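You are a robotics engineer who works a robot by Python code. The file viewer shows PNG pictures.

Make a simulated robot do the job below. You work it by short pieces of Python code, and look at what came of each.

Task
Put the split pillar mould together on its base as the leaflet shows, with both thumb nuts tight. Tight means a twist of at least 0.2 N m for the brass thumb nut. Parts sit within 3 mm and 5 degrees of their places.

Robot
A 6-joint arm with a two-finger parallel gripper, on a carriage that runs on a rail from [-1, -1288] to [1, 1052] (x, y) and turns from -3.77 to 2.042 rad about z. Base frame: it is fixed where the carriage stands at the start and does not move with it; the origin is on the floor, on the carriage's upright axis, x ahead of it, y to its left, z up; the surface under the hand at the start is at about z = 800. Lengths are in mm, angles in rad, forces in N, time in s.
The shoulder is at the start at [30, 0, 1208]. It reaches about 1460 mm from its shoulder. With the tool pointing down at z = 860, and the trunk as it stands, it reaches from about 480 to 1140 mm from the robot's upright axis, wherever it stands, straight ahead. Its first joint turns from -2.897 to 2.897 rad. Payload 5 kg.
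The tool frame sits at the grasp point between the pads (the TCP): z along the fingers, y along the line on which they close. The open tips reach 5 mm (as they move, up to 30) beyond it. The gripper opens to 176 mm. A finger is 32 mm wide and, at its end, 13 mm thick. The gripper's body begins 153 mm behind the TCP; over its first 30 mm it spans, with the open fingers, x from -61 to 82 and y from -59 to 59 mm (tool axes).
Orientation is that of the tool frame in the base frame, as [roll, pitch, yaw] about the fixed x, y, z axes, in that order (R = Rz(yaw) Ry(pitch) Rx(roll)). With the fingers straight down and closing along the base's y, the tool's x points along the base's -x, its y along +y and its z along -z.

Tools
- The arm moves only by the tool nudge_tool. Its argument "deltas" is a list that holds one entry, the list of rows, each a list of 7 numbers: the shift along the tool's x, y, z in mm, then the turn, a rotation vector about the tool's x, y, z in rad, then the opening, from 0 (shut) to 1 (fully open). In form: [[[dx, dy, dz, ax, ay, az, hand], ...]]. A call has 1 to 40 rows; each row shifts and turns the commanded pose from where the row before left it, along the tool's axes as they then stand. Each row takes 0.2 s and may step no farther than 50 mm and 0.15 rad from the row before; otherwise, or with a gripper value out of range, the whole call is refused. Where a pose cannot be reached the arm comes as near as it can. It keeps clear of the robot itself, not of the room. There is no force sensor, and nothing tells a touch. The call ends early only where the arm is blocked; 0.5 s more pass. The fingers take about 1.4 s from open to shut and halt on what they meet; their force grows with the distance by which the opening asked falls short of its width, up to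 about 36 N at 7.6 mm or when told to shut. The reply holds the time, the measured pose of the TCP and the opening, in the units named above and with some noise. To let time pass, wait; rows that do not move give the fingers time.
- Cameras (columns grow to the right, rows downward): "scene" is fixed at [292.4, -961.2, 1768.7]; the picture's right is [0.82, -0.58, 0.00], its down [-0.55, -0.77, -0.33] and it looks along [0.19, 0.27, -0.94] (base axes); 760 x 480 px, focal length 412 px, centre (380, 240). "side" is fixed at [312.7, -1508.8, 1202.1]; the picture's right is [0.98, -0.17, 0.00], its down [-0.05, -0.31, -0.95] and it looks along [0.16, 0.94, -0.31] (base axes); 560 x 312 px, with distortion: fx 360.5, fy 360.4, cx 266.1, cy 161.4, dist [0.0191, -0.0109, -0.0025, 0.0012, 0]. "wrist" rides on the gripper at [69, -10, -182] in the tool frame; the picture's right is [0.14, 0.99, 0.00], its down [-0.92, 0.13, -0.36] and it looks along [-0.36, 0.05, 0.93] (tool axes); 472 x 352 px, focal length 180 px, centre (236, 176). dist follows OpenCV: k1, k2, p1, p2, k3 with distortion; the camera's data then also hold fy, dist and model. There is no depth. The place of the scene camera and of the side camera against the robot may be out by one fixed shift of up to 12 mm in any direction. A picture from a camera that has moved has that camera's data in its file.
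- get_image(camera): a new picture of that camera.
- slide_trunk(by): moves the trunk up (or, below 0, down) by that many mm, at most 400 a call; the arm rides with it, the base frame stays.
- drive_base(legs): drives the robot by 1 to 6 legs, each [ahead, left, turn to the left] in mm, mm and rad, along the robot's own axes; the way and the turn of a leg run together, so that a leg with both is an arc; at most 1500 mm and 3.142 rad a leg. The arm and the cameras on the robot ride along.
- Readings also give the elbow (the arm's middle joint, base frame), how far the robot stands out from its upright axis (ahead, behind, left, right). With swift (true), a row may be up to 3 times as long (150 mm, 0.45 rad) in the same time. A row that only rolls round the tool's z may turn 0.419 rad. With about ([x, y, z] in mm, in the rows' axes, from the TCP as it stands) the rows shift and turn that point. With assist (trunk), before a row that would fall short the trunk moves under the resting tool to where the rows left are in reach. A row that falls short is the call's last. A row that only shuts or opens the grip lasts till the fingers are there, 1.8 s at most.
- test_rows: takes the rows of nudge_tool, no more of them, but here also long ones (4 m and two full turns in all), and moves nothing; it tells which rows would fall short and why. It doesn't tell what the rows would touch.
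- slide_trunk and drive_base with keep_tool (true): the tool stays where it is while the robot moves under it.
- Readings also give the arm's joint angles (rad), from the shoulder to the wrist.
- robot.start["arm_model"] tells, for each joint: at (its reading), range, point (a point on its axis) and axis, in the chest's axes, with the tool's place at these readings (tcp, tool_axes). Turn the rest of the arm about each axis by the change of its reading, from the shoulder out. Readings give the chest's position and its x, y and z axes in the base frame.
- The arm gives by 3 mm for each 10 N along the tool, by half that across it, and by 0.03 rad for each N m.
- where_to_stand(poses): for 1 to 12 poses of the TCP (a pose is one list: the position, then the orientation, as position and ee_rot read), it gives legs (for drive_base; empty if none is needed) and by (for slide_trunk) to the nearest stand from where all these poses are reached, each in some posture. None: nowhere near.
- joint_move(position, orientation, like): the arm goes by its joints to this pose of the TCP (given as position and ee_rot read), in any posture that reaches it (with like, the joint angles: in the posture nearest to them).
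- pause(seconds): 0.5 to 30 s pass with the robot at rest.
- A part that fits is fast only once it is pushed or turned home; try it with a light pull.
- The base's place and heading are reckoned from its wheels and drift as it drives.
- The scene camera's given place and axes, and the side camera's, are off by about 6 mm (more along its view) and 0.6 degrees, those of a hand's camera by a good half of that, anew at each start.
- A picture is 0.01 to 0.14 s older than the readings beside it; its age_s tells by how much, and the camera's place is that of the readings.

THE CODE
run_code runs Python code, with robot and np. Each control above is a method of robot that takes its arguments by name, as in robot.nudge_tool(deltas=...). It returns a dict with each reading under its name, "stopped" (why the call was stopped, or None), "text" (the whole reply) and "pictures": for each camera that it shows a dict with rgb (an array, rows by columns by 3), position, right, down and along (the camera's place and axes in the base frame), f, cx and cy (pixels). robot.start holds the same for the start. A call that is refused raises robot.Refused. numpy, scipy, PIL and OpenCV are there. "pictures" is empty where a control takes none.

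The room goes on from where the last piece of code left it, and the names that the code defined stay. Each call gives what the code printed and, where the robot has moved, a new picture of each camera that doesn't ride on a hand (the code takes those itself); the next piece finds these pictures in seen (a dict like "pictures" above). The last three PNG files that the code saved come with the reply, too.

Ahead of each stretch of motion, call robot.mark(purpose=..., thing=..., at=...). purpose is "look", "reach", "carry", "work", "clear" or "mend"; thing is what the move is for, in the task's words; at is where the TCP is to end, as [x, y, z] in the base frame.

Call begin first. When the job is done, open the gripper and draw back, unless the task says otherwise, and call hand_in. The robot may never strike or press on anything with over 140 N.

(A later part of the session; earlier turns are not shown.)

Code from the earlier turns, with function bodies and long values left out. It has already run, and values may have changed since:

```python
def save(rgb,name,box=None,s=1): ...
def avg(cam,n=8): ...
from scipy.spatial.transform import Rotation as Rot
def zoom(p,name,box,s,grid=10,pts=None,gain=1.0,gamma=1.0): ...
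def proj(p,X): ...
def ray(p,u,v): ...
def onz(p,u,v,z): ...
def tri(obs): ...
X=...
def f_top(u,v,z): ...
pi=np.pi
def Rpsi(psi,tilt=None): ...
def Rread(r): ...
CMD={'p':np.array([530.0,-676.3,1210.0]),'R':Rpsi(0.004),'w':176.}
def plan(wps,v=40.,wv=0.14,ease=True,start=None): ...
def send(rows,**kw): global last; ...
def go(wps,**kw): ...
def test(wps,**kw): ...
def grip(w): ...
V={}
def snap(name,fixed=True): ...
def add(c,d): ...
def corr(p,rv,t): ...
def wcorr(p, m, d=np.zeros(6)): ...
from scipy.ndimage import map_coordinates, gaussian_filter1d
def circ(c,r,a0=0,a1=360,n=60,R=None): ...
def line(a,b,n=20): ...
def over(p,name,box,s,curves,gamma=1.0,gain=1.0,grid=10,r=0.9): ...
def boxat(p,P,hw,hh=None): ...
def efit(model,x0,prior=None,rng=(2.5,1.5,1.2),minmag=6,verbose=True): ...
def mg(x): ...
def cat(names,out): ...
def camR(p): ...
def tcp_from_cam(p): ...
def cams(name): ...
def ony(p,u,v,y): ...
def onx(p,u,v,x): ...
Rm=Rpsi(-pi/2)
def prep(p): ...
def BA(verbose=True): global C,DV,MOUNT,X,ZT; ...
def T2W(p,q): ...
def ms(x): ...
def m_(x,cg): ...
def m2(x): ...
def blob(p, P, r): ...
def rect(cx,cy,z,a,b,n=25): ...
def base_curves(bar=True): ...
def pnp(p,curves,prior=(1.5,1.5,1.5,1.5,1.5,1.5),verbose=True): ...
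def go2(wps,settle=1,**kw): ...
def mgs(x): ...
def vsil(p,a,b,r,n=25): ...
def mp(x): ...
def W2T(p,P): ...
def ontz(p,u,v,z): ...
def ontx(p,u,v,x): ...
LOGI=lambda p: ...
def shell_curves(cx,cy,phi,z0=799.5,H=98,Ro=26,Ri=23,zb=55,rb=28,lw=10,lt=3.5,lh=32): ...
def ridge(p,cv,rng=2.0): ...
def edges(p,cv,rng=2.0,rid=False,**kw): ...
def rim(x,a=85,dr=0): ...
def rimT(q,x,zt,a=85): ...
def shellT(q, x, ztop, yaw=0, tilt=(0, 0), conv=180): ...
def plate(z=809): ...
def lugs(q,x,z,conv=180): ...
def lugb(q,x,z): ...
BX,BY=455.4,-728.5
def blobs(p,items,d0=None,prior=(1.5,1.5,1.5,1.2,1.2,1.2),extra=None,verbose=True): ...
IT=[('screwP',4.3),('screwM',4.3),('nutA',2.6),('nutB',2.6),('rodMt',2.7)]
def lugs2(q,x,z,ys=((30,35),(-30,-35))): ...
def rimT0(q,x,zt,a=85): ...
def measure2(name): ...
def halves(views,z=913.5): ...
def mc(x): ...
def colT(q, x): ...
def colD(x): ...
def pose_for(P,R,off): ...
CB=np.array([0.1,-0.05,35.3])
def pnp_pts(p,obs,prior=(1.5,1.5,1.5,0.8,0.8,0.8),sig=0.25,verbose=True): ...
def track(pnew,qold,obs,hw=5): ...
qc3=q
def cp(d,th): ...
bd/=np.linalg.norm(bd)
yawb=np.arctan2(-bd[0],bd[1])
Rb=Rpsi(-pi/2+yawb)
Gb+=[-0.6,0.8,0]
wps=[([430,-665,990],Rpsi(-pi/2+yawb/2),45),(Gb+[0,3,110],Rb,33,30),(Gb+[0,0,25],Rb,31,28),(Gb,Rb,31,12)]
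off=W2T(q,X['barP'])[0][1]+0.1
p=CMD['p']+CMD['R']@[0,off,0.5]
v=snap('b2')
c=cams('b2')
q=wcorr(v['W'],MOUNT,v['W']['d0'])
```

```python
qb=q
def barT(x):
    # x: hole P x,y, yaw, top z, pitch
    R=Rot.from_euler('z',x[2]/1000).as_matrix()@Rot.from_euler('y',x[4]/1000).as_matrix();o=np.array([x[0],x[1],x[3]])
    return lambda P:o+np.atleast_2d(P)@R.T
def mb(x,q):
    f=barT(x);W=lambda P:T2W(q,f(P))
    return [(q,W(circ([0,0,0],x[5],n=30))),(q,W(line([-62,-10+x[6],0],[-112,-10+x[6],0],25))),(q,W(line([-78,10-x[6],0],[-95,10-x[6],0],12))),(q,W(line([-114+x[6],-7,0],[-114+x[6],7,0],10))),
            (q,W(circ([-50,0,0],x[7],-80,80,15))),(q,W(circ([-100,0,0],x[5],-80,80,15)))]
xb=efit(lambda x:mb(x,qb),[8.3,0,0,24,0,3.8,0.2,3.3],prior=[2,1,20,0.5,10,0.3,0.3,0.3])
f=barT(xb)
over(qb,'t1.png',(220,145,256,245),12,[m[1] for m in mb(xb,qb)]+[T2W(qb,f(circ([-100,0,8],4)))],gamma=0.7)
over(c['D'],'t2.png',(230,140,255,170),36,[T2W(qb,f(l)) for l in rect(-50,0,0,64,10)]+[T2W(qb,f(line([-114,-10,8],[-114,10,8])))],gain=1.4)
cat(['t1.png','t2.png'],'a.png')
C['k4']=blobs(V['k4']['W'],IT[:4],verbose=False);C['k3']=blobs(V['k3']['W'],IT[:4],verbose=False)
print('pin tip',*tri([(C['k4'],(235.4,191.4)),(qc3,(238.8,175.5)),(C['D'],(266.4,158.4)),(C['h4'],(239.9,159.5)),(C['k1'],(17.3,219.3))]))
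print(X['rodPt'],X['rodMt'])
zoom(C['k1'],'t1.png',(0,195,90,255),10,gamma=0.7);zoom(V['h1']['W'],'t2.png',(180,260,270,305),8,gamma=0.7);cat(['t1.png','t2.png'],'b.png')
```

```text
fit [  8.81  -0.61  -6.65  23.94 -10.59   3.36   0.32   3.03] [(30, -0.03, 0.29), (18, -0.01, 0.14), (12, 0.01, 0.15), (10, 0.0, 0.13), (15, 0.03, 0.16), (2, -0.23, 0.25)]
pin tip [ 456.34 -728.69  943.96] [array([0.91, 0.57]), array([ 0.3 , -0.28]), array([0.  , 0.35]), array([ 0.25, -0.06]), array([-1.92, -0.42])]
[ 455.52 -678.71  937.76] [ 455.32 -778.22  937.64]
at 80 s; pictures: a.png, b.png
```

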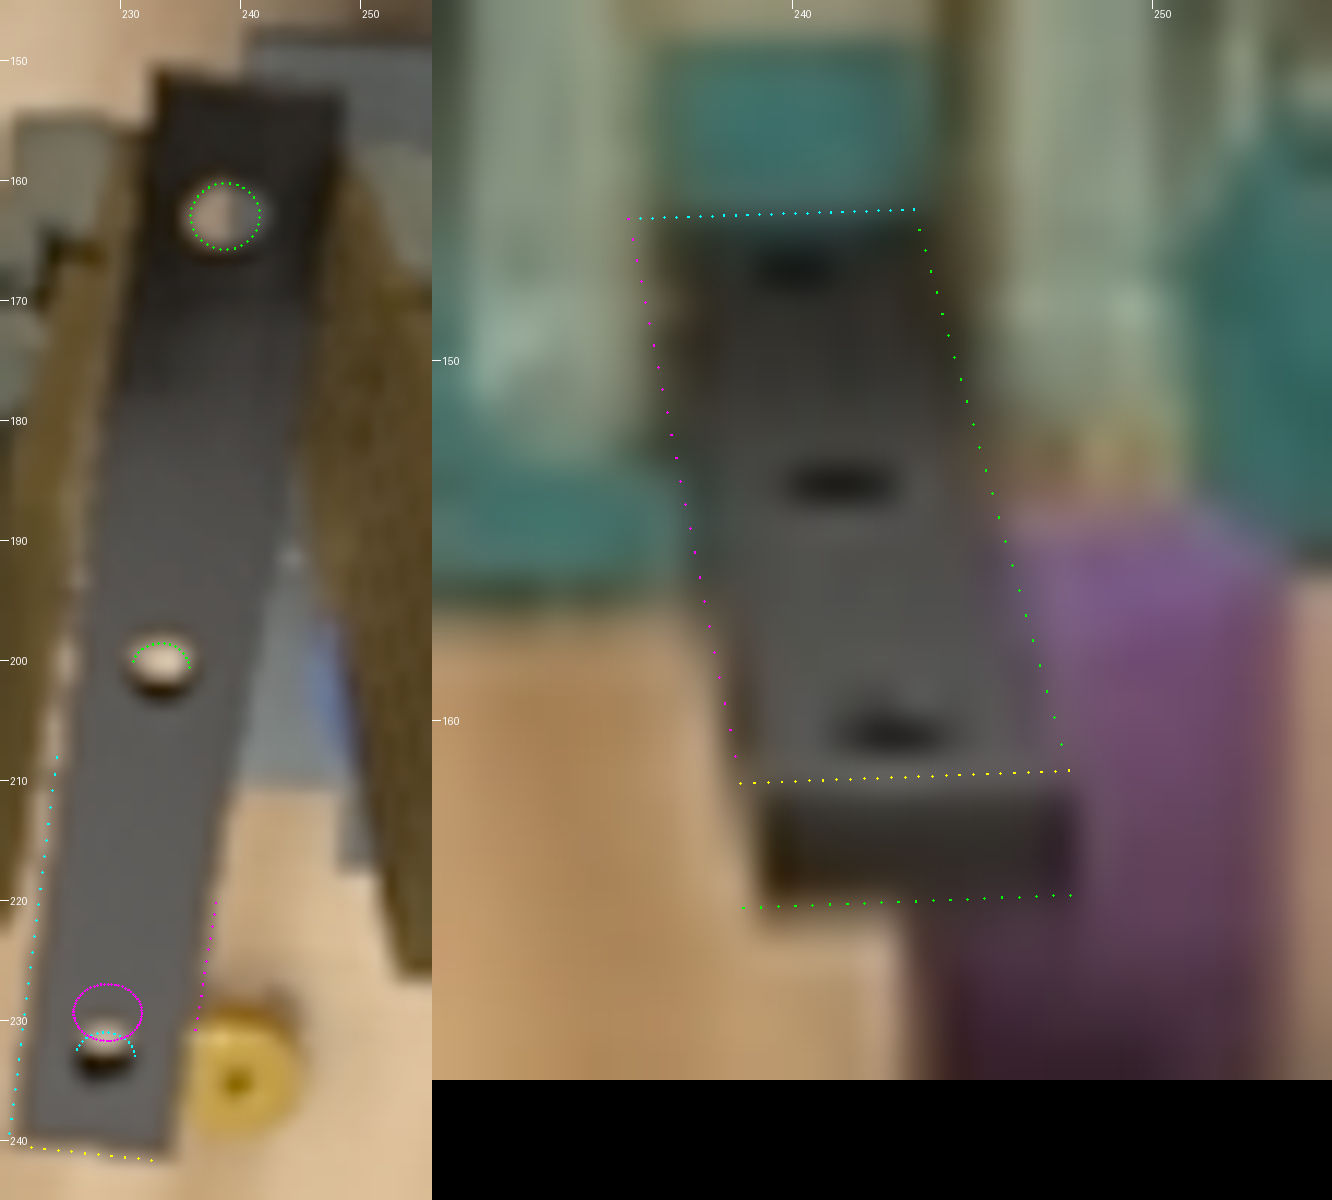

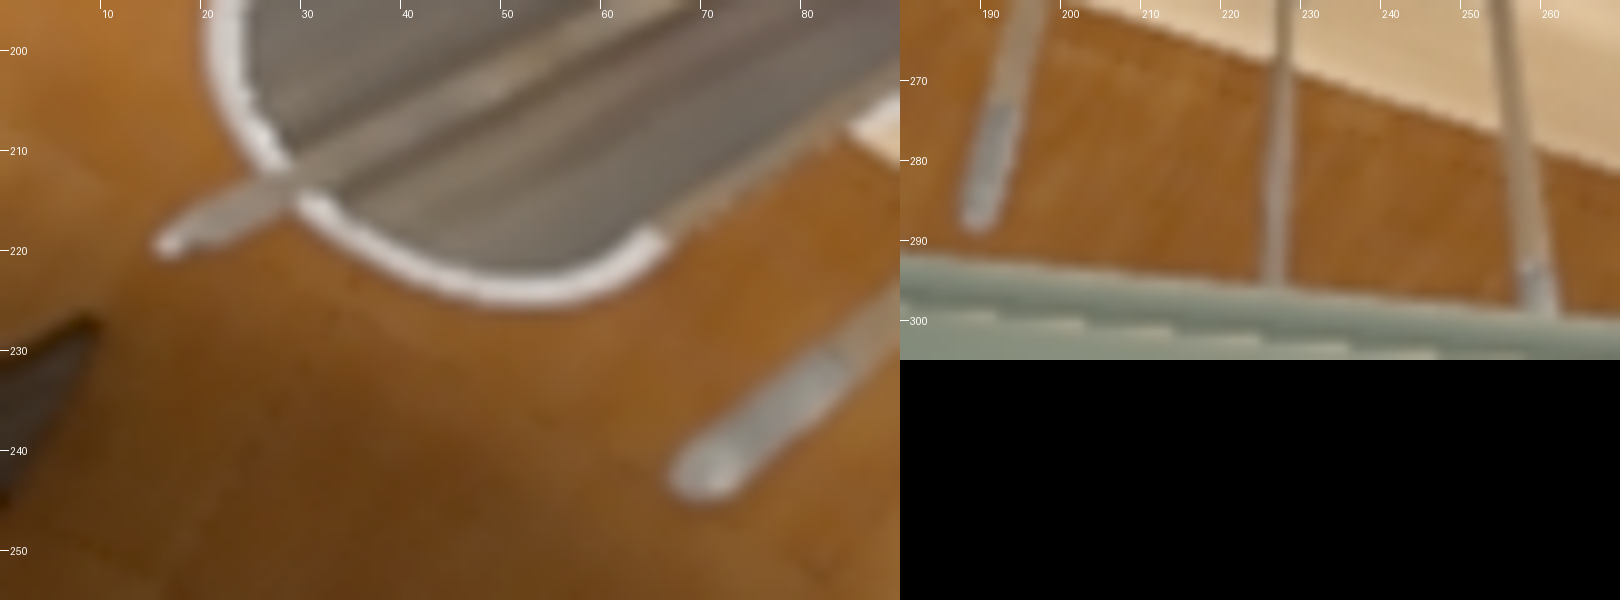

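```python
X['pinTip']=np.array([456.2,-728.7,944.0])
Rb2=Rpsi(-pi/2-0.004)
robot.mark(purpose='carry',thing='black bridge',at=[455.5,-686.3,982])
r=go2([([412,-664,991],Rb,10),([448,-684,993],Rb2,10),([455.3,-686.2,989],Rb2,10,10),([455.3,-686.2,982.5],Rb2,10,5)],v=20)
v=snap('b3');prep(v['W']);c=cams('b3')
q=wcorr(v['W'],MOUNT,v['W']['d0'])
over(q,'a.png',(190,95,300,250),8,[circ(X[k],3,n=12) for k in ['screwP','screwM','nutA','nutB','rodMt','rodPt','pinTip']]+plate(808.5),gamma=0.7)
zoom(c['D'],'b.png',(245,135,290,185),20,gain=1.3)
save(q['rgb'],'c.png',None,3)
```

```text
t 82.1 stopped None pos [456.3, -686.0, 982.8] cmd [ 455.3 -686.2  982.5] err [1.  0.2 0.3] rot err mrad [ 2.99 -1.6   1.2 ] w 20.1 q7 0.759
at 82 s; pictures: scene, side, a.png, b.png, c.png
```

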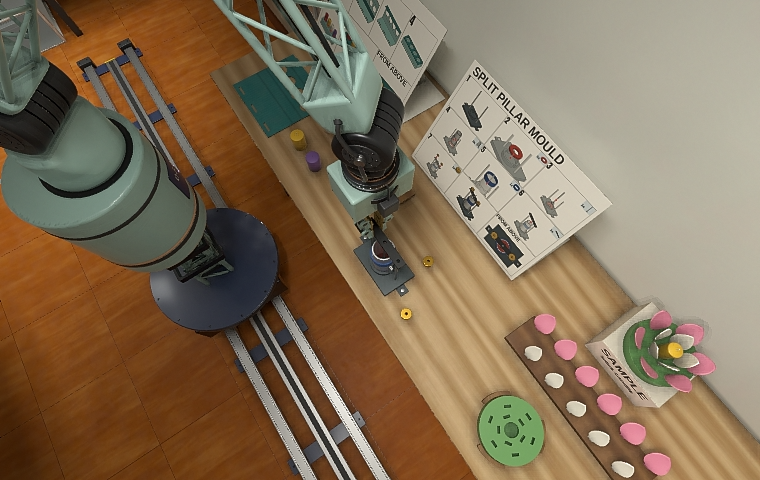

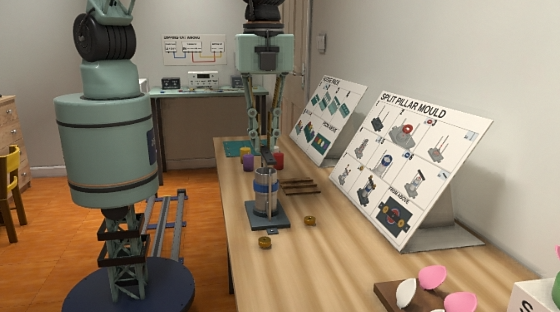

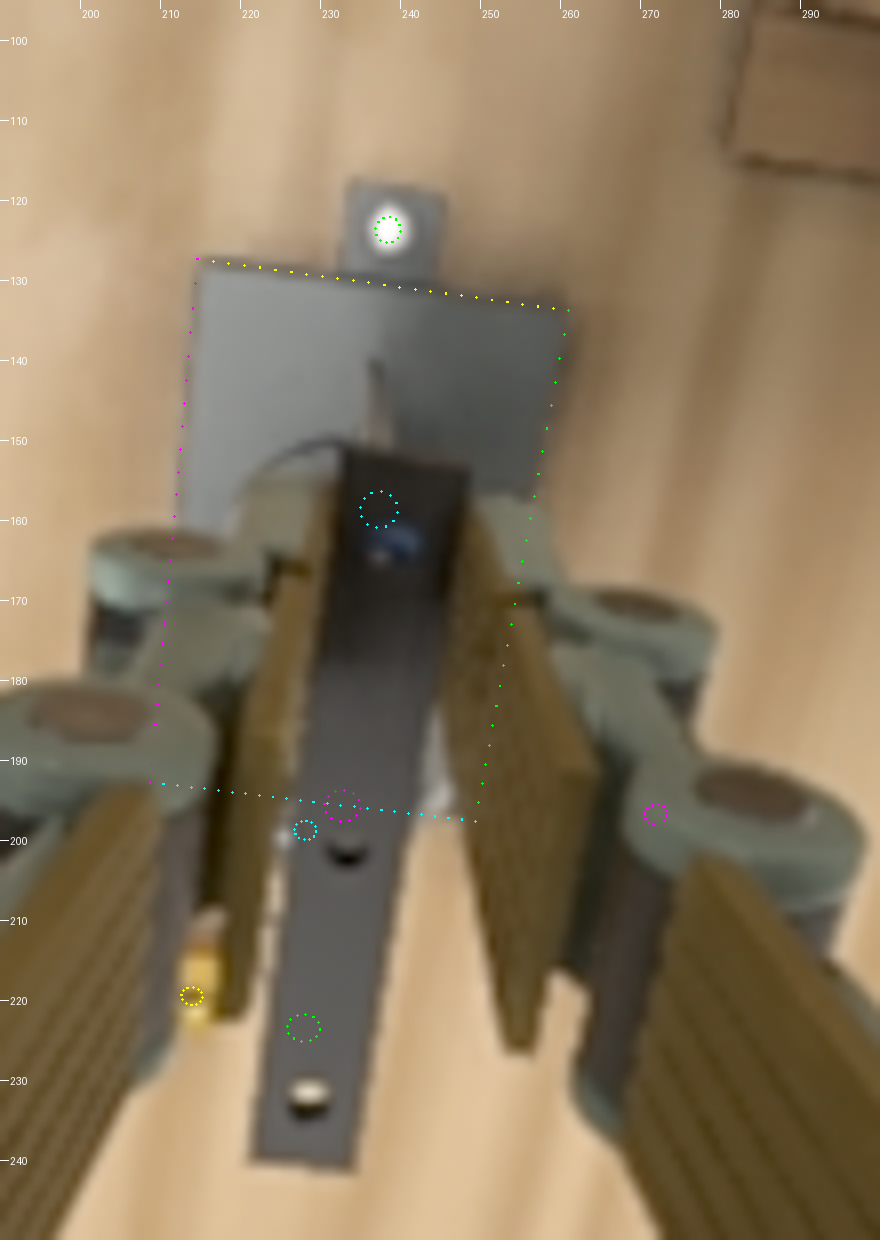

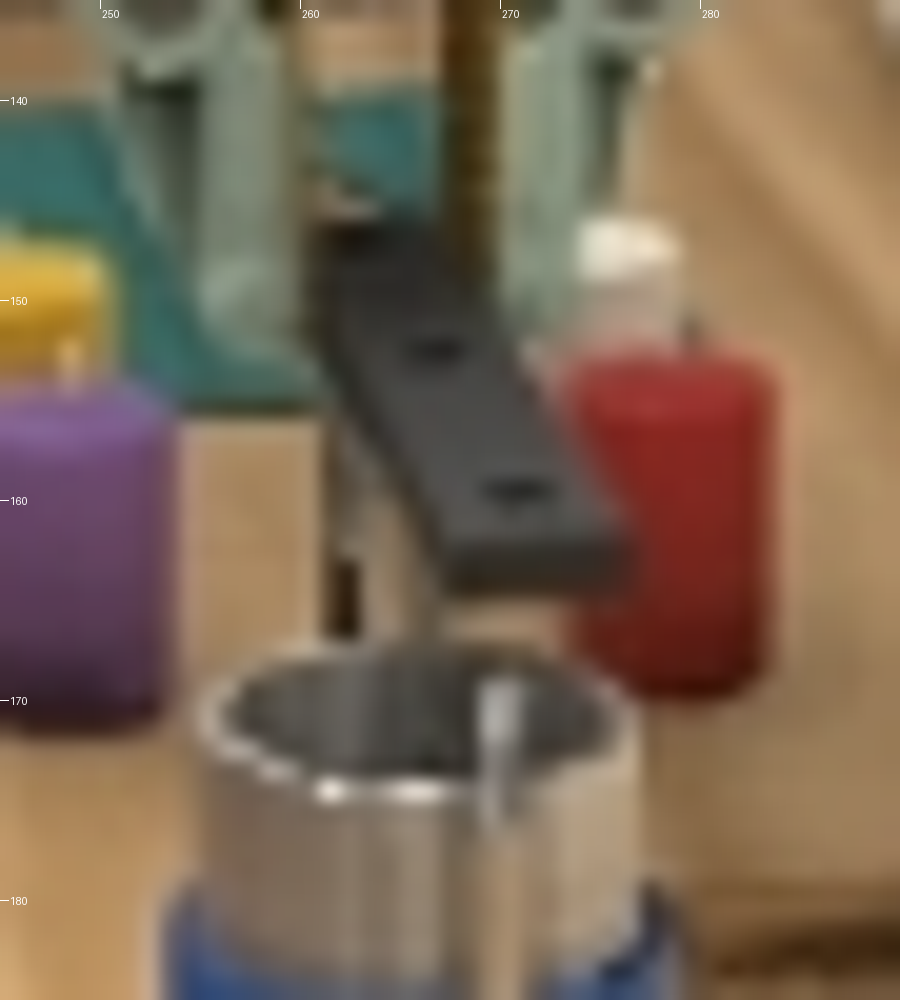

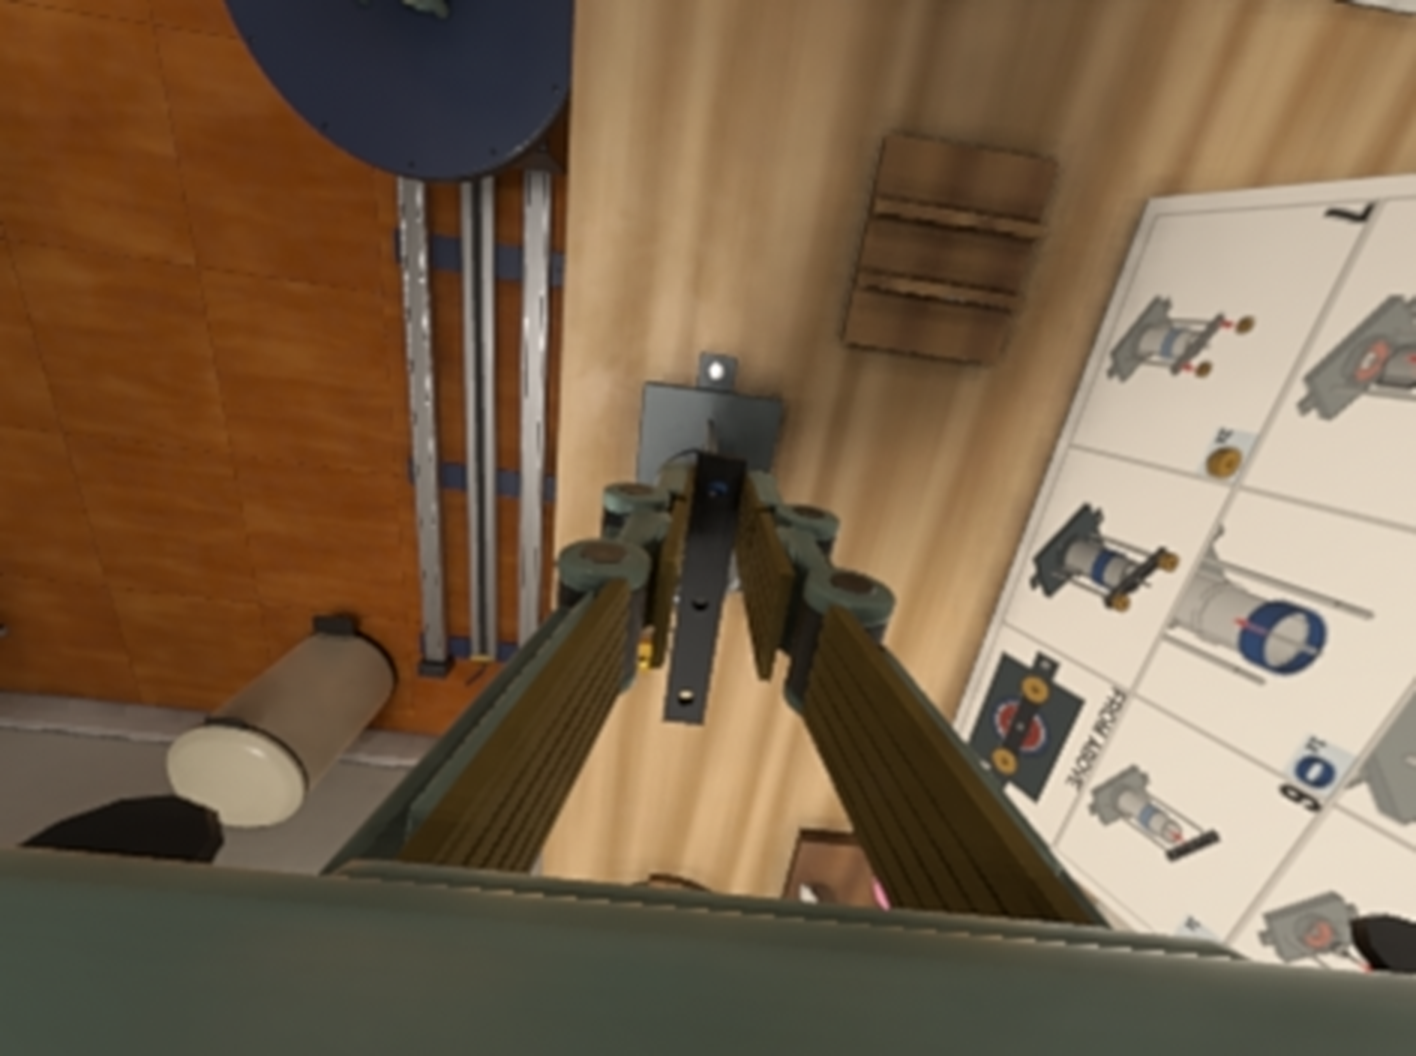

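```python
def centroid(p,uv,r=2.5,dark=True,ry=None):
    g=p['rgb'].astype(float).mean(2);u,v_=uv;ry=ry or r
    for it in range(4):
        us=np.arange(u-r,u+r+0.01,0.1);vs=np.arange(v_-ry,v_+ry+0.01,0.1);U,Vv=np.meshgrid(us,vs)
        a=map_coordinates(g,[Vv-0.5,U-0.5],order=3);a=-a if dark else a
        w=np.clip(a-(a.max()+np.median(a))/2,0,None);u,v_=(w*U).sum()/w.sum(),(w*Vv).sum()/w.sum()
    return np.array([u,v_])
def bar_pose(name,show=True):
    p=V[name]['W'];prep(p);c=cams(name)
    def model(d):
        q=wcorr(p,MOUNT,d)
        o=[(q,circ(X['screwP']-[0,0,0.7],4.3,n=24)),(q,line([BX-44.7,BY+66,808.5],[BX-44.7,BY+20,808.5],20)),(q,line([BX+44.7,BY+66,808.5],[BX+44.7,BY+30,808.5],20)),
           (q,line([BX-42,BY+69.5,808.5],[BX-15,BY+69.5,808.5],15)),(q,line([BX+15,BY+69.5,808.5],[BX+42,BY+69.5,808.5],15)),
           (q,line(X['rkMM'],X['rkMP'],25)[2:-2]),(q,line(X['rkMM'],X['rkPM'],25)[2:-2])]
        return o
    d=efit(model,p['d0'],prior=(1,1,1,0.6,0.6,0.6),rng=(1.5,1.2,1),verbose=show);q=wcorr(p,MOUNT,d)
    print('tcp',q['tcp'],'cmd',p['cp'],'rot',Rot.from_matrix(q['R']@p['cR'].T).as_rotvec()*1000)
    f=barT(xb)
    for k,s in [('rodPt',0),('pinTip',-50),('rodMt',-100)]:
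        h=T2W(q,f([s,0,8]))[0];print(k,'hole bottom',h,'offset',h-X[k])
    cD=c['D']
    for k,s in [('pinTip',-50),('rodMt',-100)]:
        h=T2W(q,f([s,0,0]))[0];uv=centroid(cD,proj(cD,h)[0],2.5,True,1.2);print(k,'side says hole top',ony(cD,*uv,h[1]),'wrist says',h)
    return q
q=bar_pose('b3')
cD=c['D']
x=efit(lambda x:[(cD,l) for l in vsil(cD,[x[0],-778.3,925],[x[0],-778.3,935],x[1],10)],[455.4,3]);
x=efit(lambda x:[(C['D'],l) for l in vsil(cD,[x[0],-778.3,850],[x[0],-778.3,910],x[1],20)],[455.4,2.5]);
x=efit(lambda x:[(C['D'],l) for l in vsil(cD,[x[0],-678.6,850],[x[0],-678.6,910],x[1],20)],[455.4,2.5]);
```

```text
fit [ 0.24 -1.6   5.65 -0.98  0.11  4.  ] [(24, 0.02, 0.4), (18, 0.27, 0.46), (16, -0.35, 0.25), (12, -0.22, 0.13), (13, -0.38, 0.23), (20, -0.11, 0.5), (19, 0.09, 0.15)]
tcp [ 457.61 -687.64  985.97] cmd [ 455.3 -686.2  982.5] rot [ 3.38 -0.38  6.96]
rodPt hole bottom [ 456.99 -678.81  954.06] offset [ 1.47 -0.1  16.3 ]
pinTip hole bottom [ 457.47 -728.81  954.42] offset [ 1.27 -0.11 10.42]
rodMt hole bottom [ 457.95 -778.8   954.78] offset [ 2.62 -0.58 17.14]
pinTip side says hole top [ 457.67 -728.75  958.84] wrist says [ 457.46 -728.75  962.42]
rodMt side says hole top [ 457.76 -778.74  968.88] wrist says [ 457.94 -778.74  962.78]
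fit [453.23  -0.01] [(10, 0.0, 0.0), (10, 0.0, 0.0)]
fit [455.46   2.2 ] [(20, 0.02, 0.16), (19, 0.02, 0.19)]
fit [452.18   0.02] [(20, -0.0, 0.05), (20, -0.0, 0.06)]
at 82 s; pictures: none, as the robot has not moved
```

```python
def bar_pose(name,show=True):
    p=V[name]['W'];prep(p);c=cams(name)
    def model(d):
        q=wcorr(p,MOUNT,d)
        return [(q,circ(X['screwP']-[0,0,0.7],4.4,n=12)),(q,line([BX-44.7,BY+66,808.5],[BX-44.7,BY+25,808.5],8)),(q,line([BX+44.7,BY+66,808.5],[BX+44.7,BY+35,808.5],8)),
           (q,line([BX-42,BY+69.5,808.5],[BX-15,BY+69.5,808.5],5)),(q,line([BX+15,BY+69.5,808.5],[BX+42,BY+69.5,808.5],5))]
    d=efit(model,p['d0'],prior=(0.6,0.6,0.5,0.6,0.6,0.3),rng=(1.5,1.2,1),verbose=show);q=wcorr(p,MOUNT,d)
    print('tcp',q['tcp'],'cmd',p['cp'],'rot',Rot.from_matrix(q['R']@p['cR'].T).as_rotvec()*1000)
    f=barT(xb)
    for k,s in [('rodPt',0),('pinTip',-50),('rodMt',-100)]:
        h=T2W(q,f([s,0,8]))[0];print(k,'hole bottom',h,'offset',h-X[k])
    cD=c['D']
    for k,s in [('pinTip',-50),('rodMt',-100)]:
        h=T2W(q,f([s,0,0]))[0];uv=centroid(cD,proj(cD,h)[0],2.5,True,0.9);print(k,'side says hole top',ony(cD,*uv,h[1]),'wrist says',h)
    over(cD,'t2.png',(252,138,284,178),24,[T2W(q,f(l)) for l in rect(-50,0,0,64,10)]+[T2W(q,f(line([-114,-10,8],[-114,10,8]))),circ(X['rodMt'],3,n=12)],gain=1.5)
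    over(q,'t1.png',(222,136,254,176),24,[T2W(q,f(circ([0,0,0],3.9))),circ(X['rodPt'],3,n=20)]+vsil(q,X['rodPt']-[0,0,120],X['rodPt']-[0,0,20],2.5),gamma=0.6)
    cat(['t1.png','t2.png'],'a.png')
    return q
q=bar_pose('b3')
```

```text
fit [-0.1  -1.45 -0.07 -0.87 -0.58  0.43] [(12, -0.08, 0.59), (7, 0.1, 0.2), (6, -0.0, 0.14), (4, -0.1, 0.18), (5, -0.21, 0.15)]
tcp [ 457.73 -688.34  982.4 ] cmd [ 455.3 -686.2  982.5] rot [ 3.04 -0.24  1.23]
rodPt hole bottom [ 457.14 -679.51  950.48] offset [ 1.62 -0.8  12.72]
pinTip hole bottom [ 457.34 -729.51  950.86] offset [ 1.14 -0.81  6.86]
rodMt hole bottom [ 457.53 -779.51  951.24] offset [ 2.21 -1.29 13.59]
pinTip side says hole top [ 457.59 -729.45  959.06] wrist says [ 457.34 -729.45  958.86]
rodMt side says hole top [ 457.44 -779.45  958.21] wrist says [ 457.53 -779.45  959.24]
at 82 s; pictures: a.png
```

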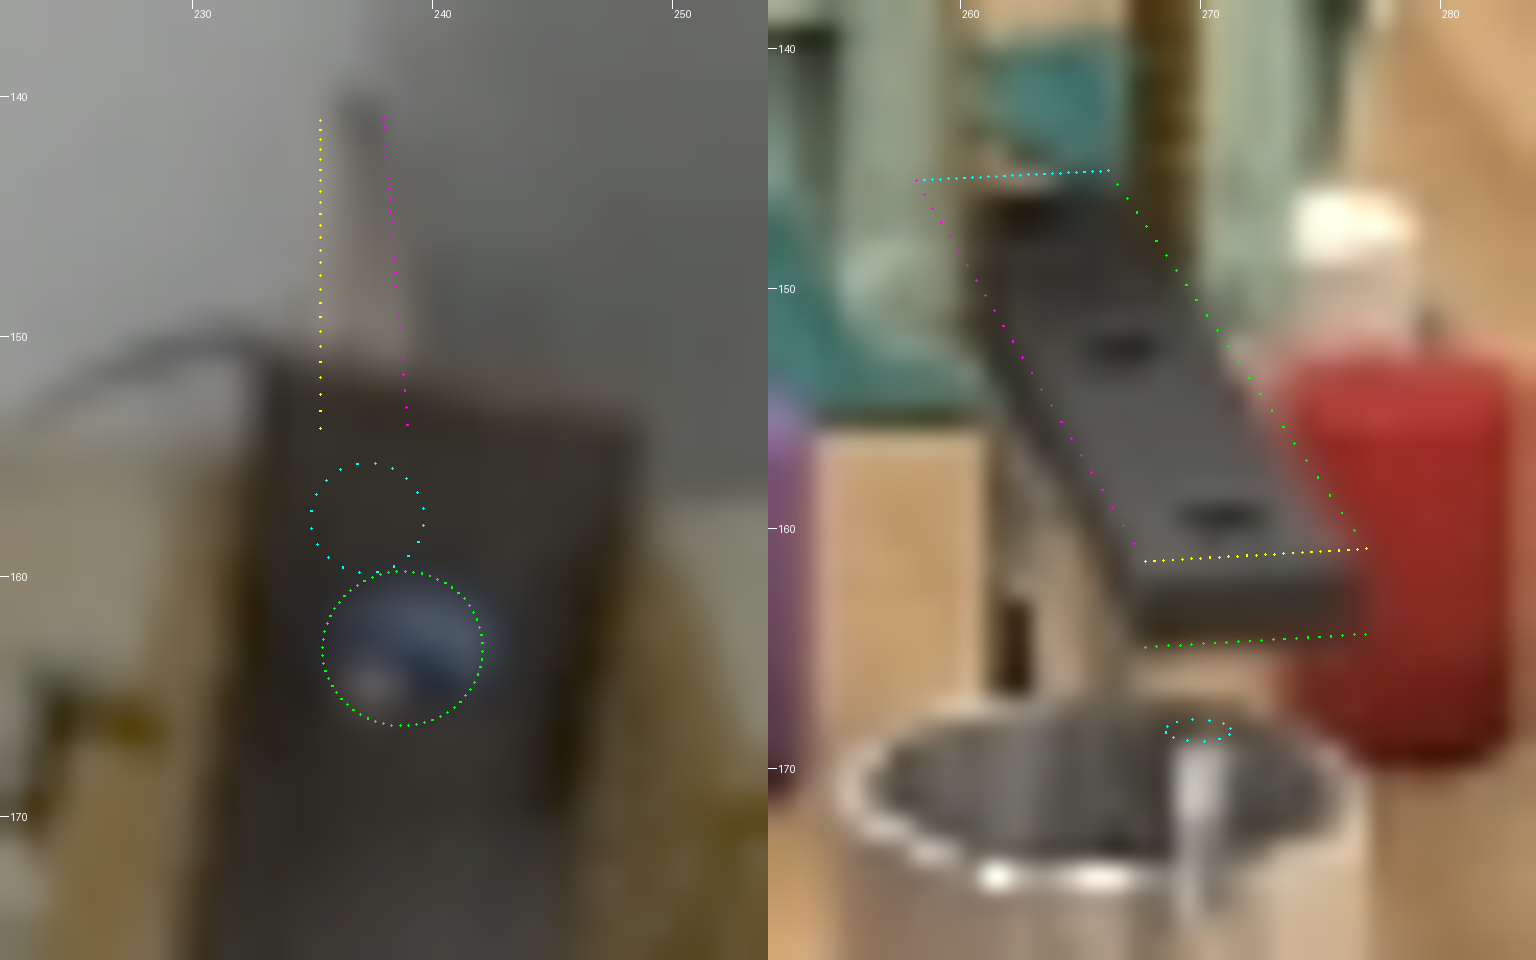

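```python
Rb3=Rpsi(-pi/2-0.007)
p=CMD['p']+[-1.35,0.5,0]
r=go2([(p+[0,0,-3],Rb3,10,3),(p+[0,0,-10.3],Rb3,10,3.5)],ease=False)
v=snap('b4');q=bar_pose('b4')
```

```text
t 83.2 stopped None pos [454.1, -686.2, 971.9] cmd [ 453.95 -685.7   972.2 ] err [ 0.15 -0.5  -0.3 ] rot err mrad [3.   0.58 4.2 ] w 20.1 q7 0.759
fit [-0.38 -1.28  0.12  1.23 -0.06  0.24] [(12, -0.08, 0.25), (7, 0.23, 0.19), (6, -0.04, 0.29), (5, 0.15, 0.75), (4, -0.44, 0.54)]
tcp [ 455.87 -686.72  971.56] cmd [ 453.95 -685.7   972.2 ] rot [3.3  1.79 4.16]
rodPt hole bottom [ 455.22 -677.89  939.65] offset [-0.3   0.82  1.89]
pinTip hole bottom [ 455.41 -727.89  940.01] offset [-0.79  0.81 -3.99]
rodMt hole bottom [ 455.61 -777.89  940.37] offset [0.28 0.34 2.73]
pinTip side says hole top [ 454.47 -727.83  947.16] wrist says [ 455.43 -727.83  948.01]
rodMt side says hole top [ 455.41 -777.83  946.63] wrist says [ 455.62 -777.83  948.37]
at 83 s; pictures: scene, side, a.png
```

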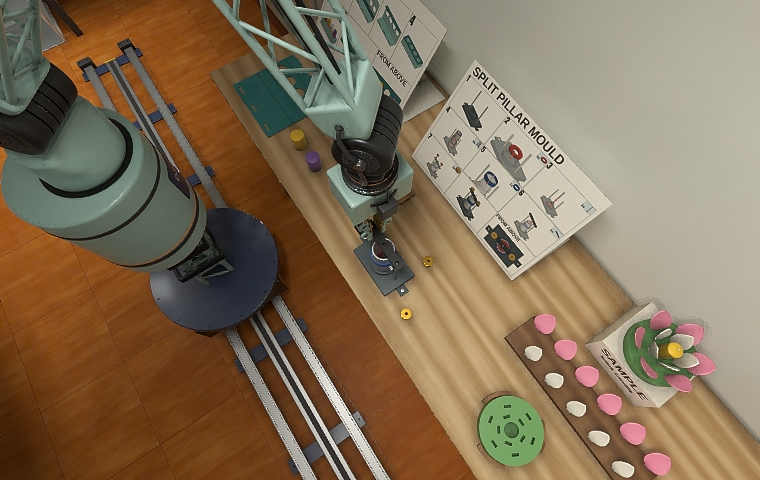

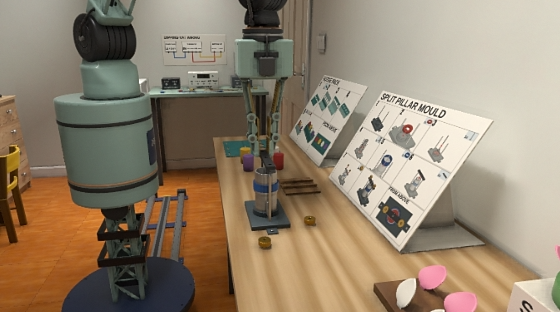

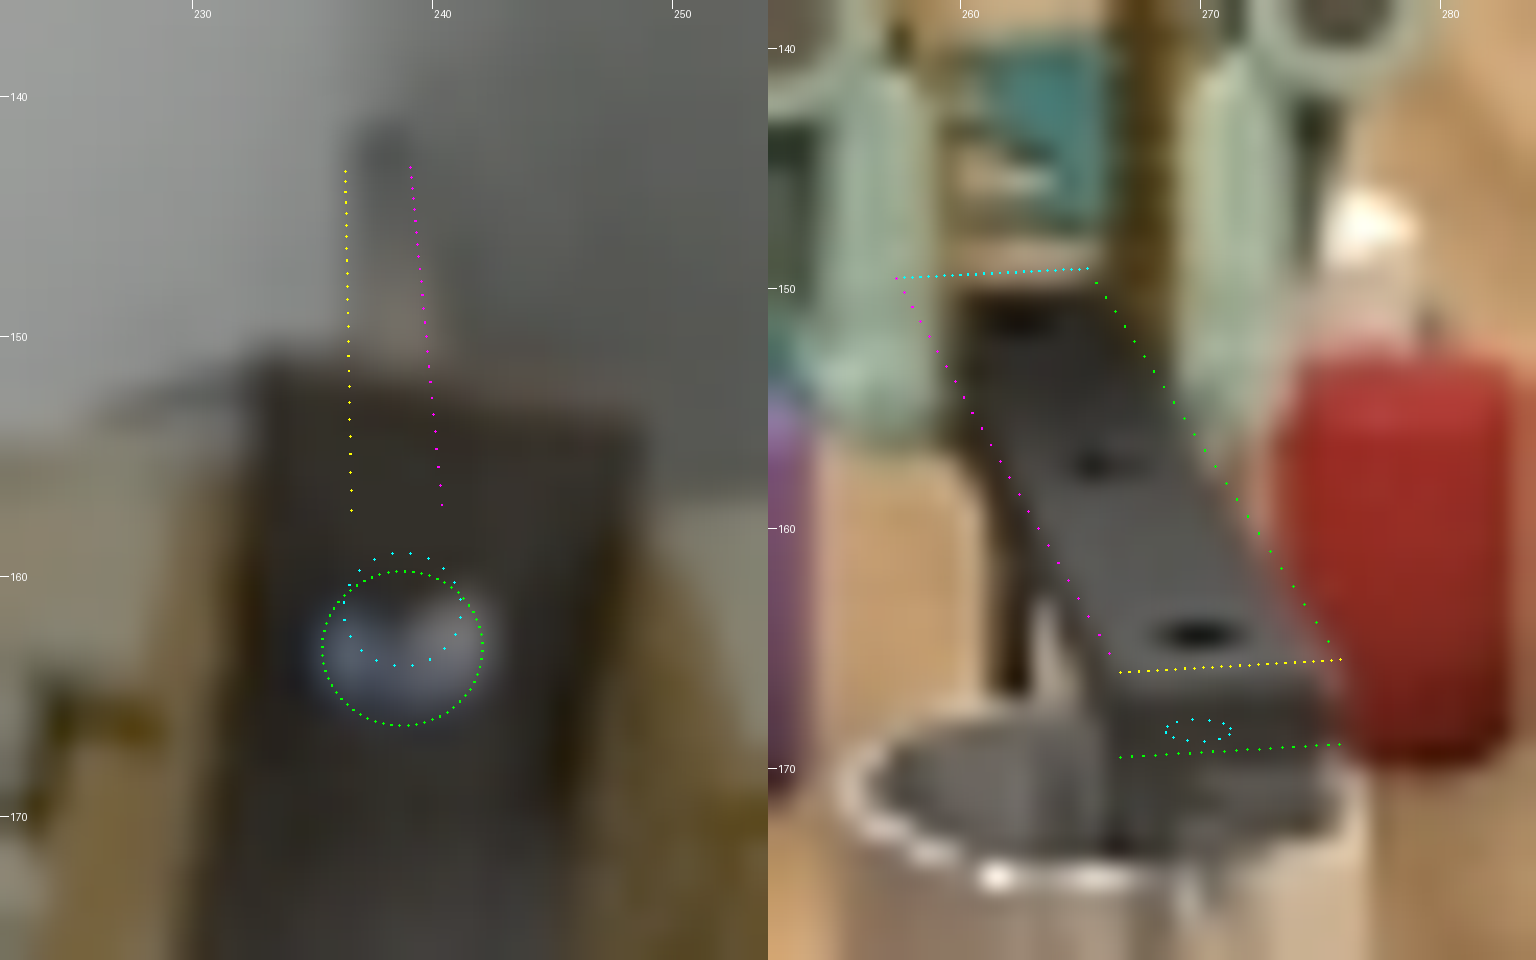

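```python
p=CMD['p']+[0.2,-0.3,0]
robot.mark(purpose='carry',thing='black bridge',at=[455.6,-687,945.5])
r=go2([(p+[0,0,-8],Rb3,10,2.5)])
v=snap('b5');q=bar_pose('b5')
```

```text
t 84.5 stopped None pos [454.6, -688.0, 963.0] cmd [ 454.15 -686.    964.2 ] err [ 0.45 -2.   -1.2 ] rot err mrad [ 2.99 -1.61  4.2 ] w 20.1 q7 0.757
fit [-0.57 -1.23  0.64  1.46  0.11  0.49] [(12, -0.03, 0.17), (7, 0.16, 0.2), (4, 0.07, 0.44), (4, -0.29, 0.71), (3, -0.73, 0.09)]
tcp [ 455.24 -687.57  962.5 ] cmd [ 454.15 -686.    964.2 ] rot [ 3.64 -0.46  3.61]
rodPt hole bottom [ 454.67 -678.72  930.59] offset [-0.85 -0.01 -7.17]
pinTip hole bottom [ 454.83 -728.72  930.93] offset [ -1.37  -0.02 -13.07]
rodMt hole bottom [ 454.99 -778.72  931.28] offset [-0.33 -0.5  -6.36]
pinTip side says hole top [ 443.99 -728.67  940.71] wrist says [ 454.83 -728.67  938.93]
rodMt side says hole top [ 455.24 -778.67  939.86] wrist says [ 454.99 -778.67  939.28]
at 84 s; pictures: scene, side, a.png
```

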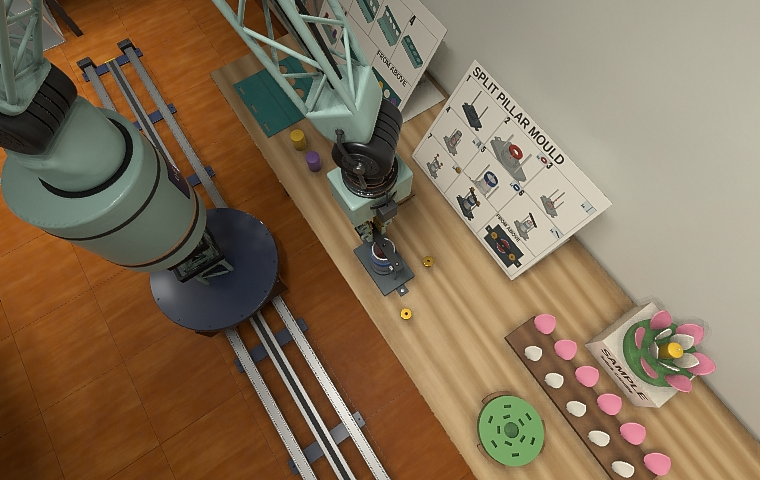

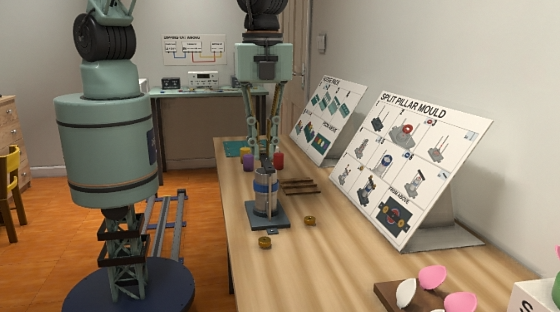

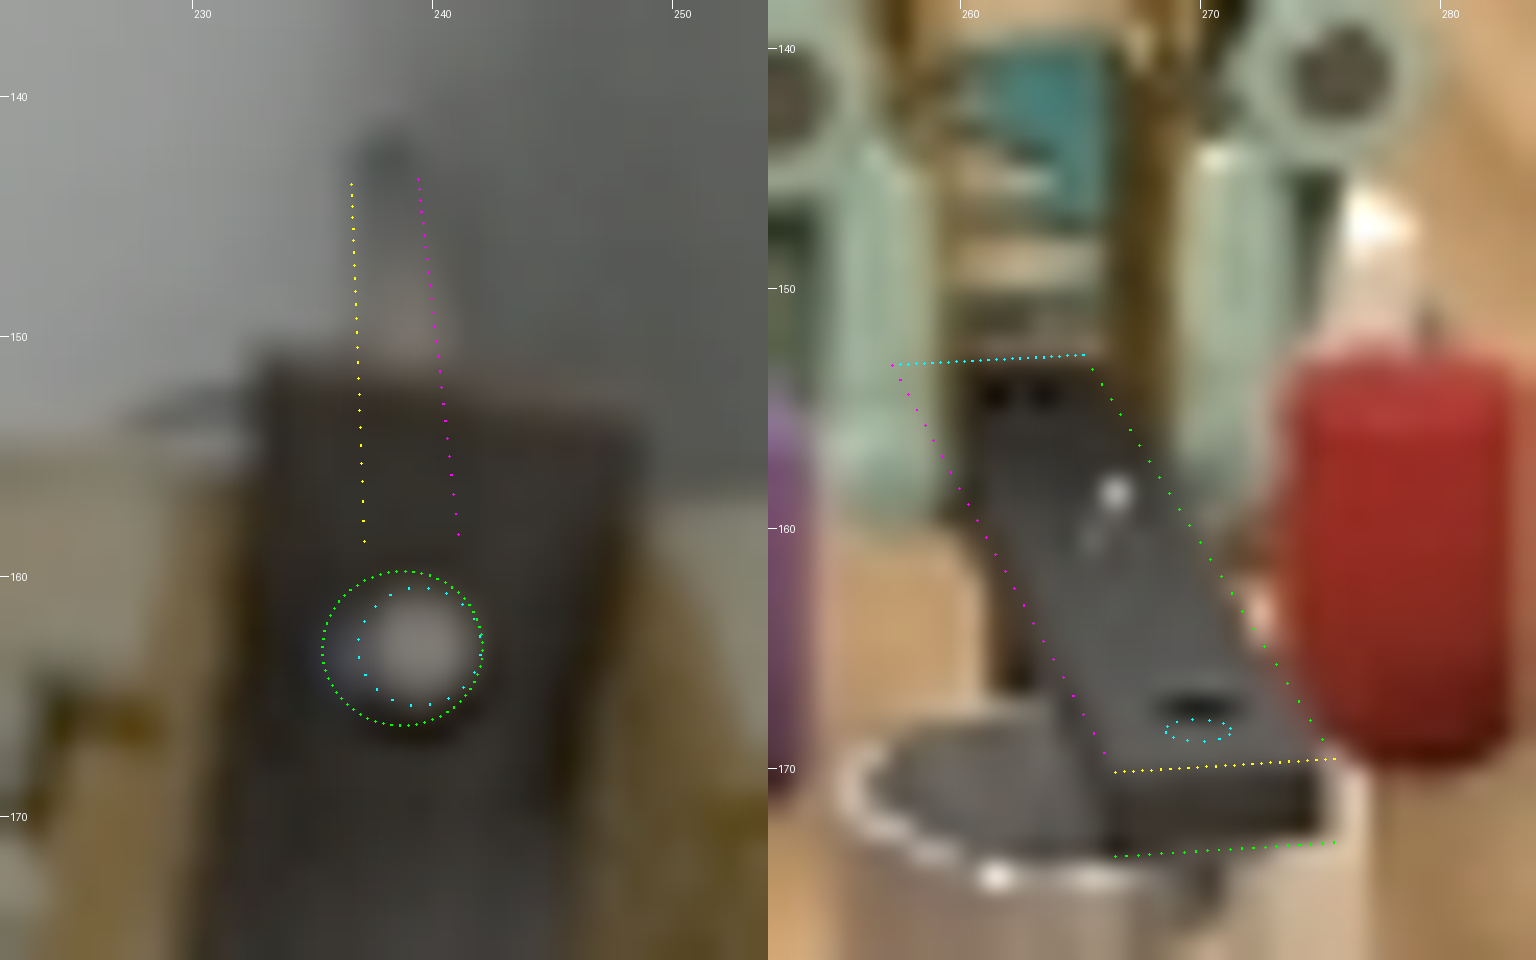

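```python
p=CMD['p']+[0.6,0,0]
r=go2([([p[0],p[1],952],Rb3,10,6),([p[0],p[1],945.3],Rb3,10,3)],ease=False)
robot.mark(purpose='clear',thing='black bridge',at=[455,-687,990])
grip(32)
r=go2([([p[0],p[1],960],Rb3,32,12),([p[0],p[1],992],Rb3,40,22)])
v=snap('b6');prep(v['W']);c=cams('b6')
q=wcorr(v['W'],MOUNT,v['W']['d0'])
over(q,'a.png',(195,110,285,240),9,[circ(X[k],3,n=12) for k in ['screwP','rodMt','rodPt','pinTip']],gamma=0.7)
over(c['D'],'b.png',(245,145,290,200),20,rect(BX,BY,921.5,10,64),gain=1.3)
```

```text
t 85.7 stopped None pos [455.3, -685.9, 946.4] cmd [ 454.75 -686.    945.3 ] err [0.55 0.1  1.1 ] rot err mrad [ 0.99 -1.6   4.2 ] w 20.1 q7 0.763
t 86.5 stopped None pos [455.9, -686.4, 945.3] cmd [ 454.75 -686.    945.3 ] err [ 1.15 -0.4   0.  ] rot err mrad [-3.   -0.57 -1.8 ] w 32.5 q7 0.77
t 87.8 stopped None pos [454.2, -686.9, 991.0] cmd [ 454.75 -686.    992.  ] err [-0.55 -0.9  -1.  ] rot err mrad [-4.02 -2.56 -1.79] w 40.6 q7 0.768
at 88 s; pictures: scene, side, a.png, b.png
```

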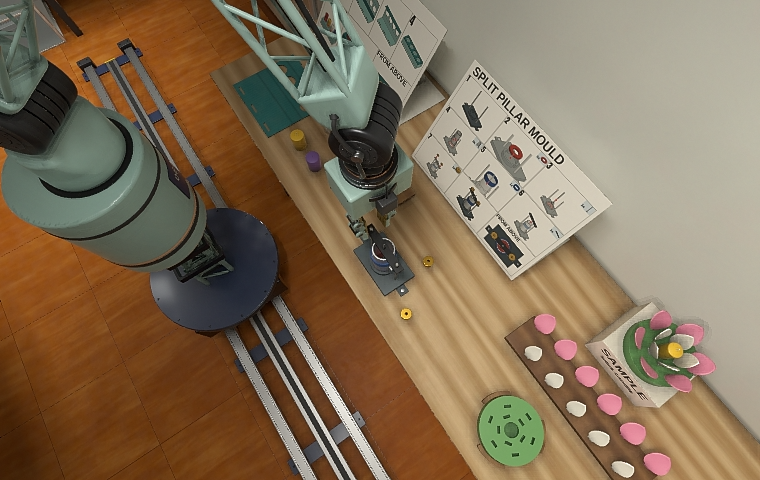

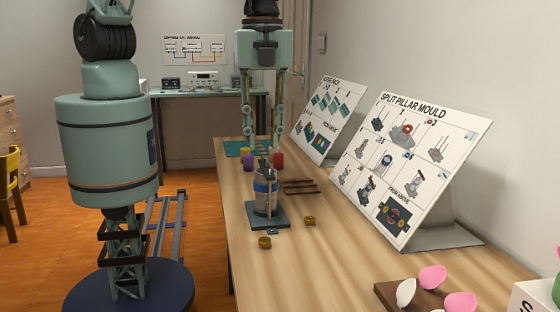

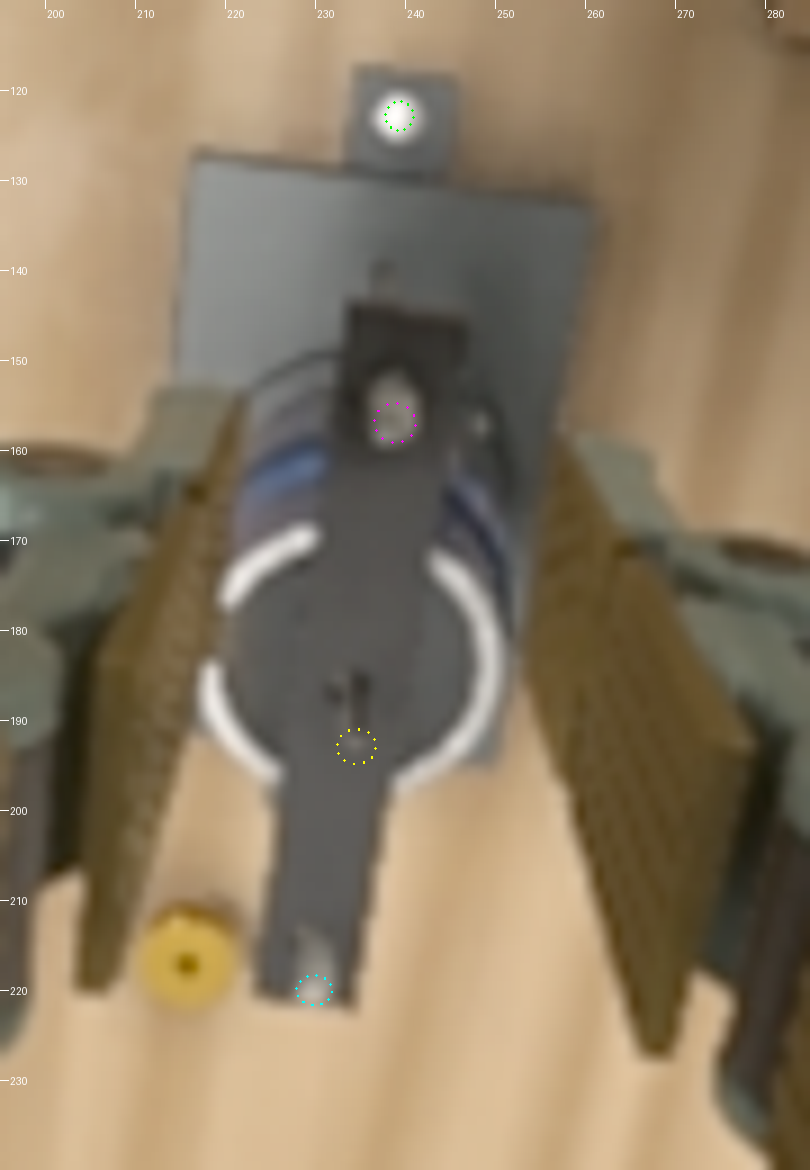

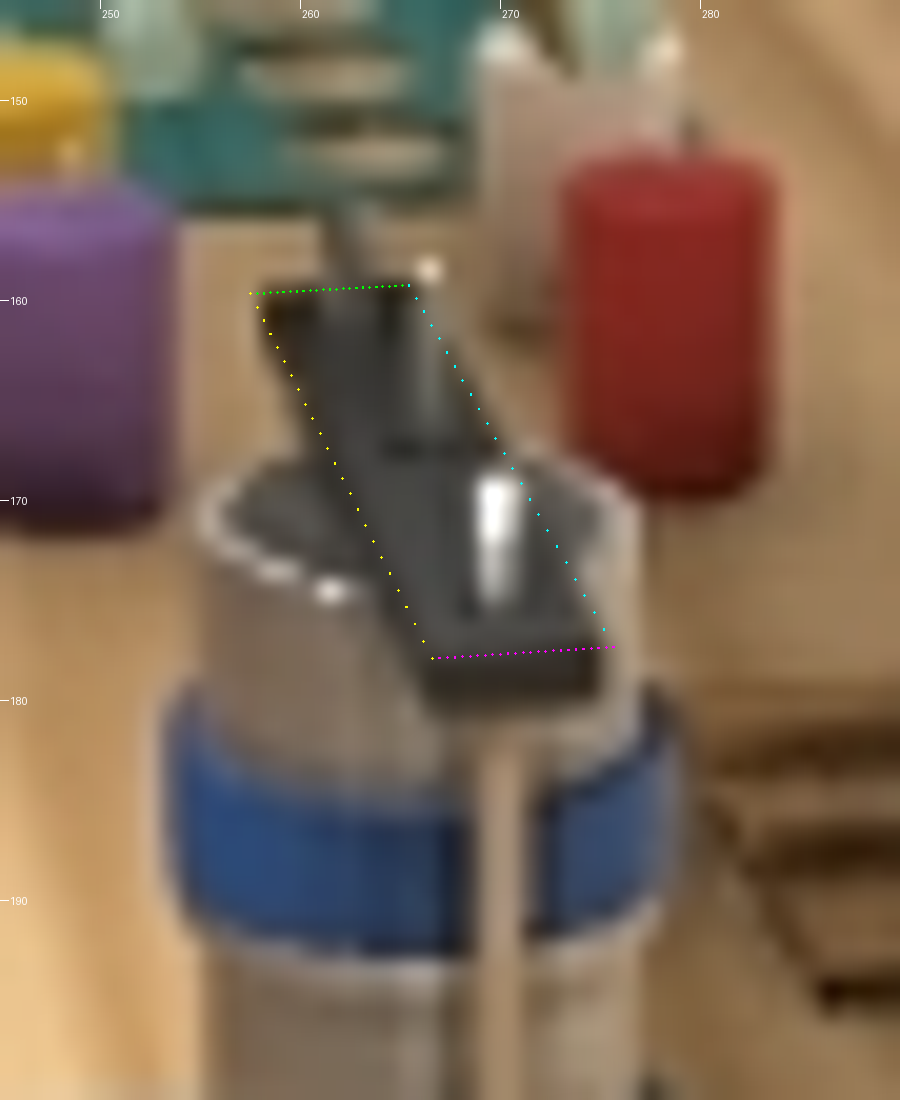

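```python
def nutc(k,r=13,z=(799,803,813)): return [circ([X[k][0],X[k][1],z_],r) for z_ in z]
over(C['D'],'t1.png',(253,230,277,254),26,nutc('nutB'),gain=1.2,grid=5);over(C['D'],'t2.png',(298,209,322,233),26,nutc('nutA'),gain=1.2,grid=5);cat(['t1.png','t2.png'],'a.png')
zoom(V['b1']['W'],'t1.png',(222,276,250,300),24,gamma=0.8,grid=5);zoom(V['h1']['W'],'t2.png',(270,249,298,273),24,gamma=0.8,grid=5);cat(['t1.png','t2.png'],'b.png')
zoom(V['h1']['W'],'t1.png',(180,25,275,90),8,gamma=0.7,grid=0);zoom(V['h1']['W'],'t2.png',(268,70,338,128),9,gamma=0.7,grid=0);cat(['t1.png','t2.png'],'c.png')
```

```text
at 88 s; pictures: a.png, b.png, c.png
```

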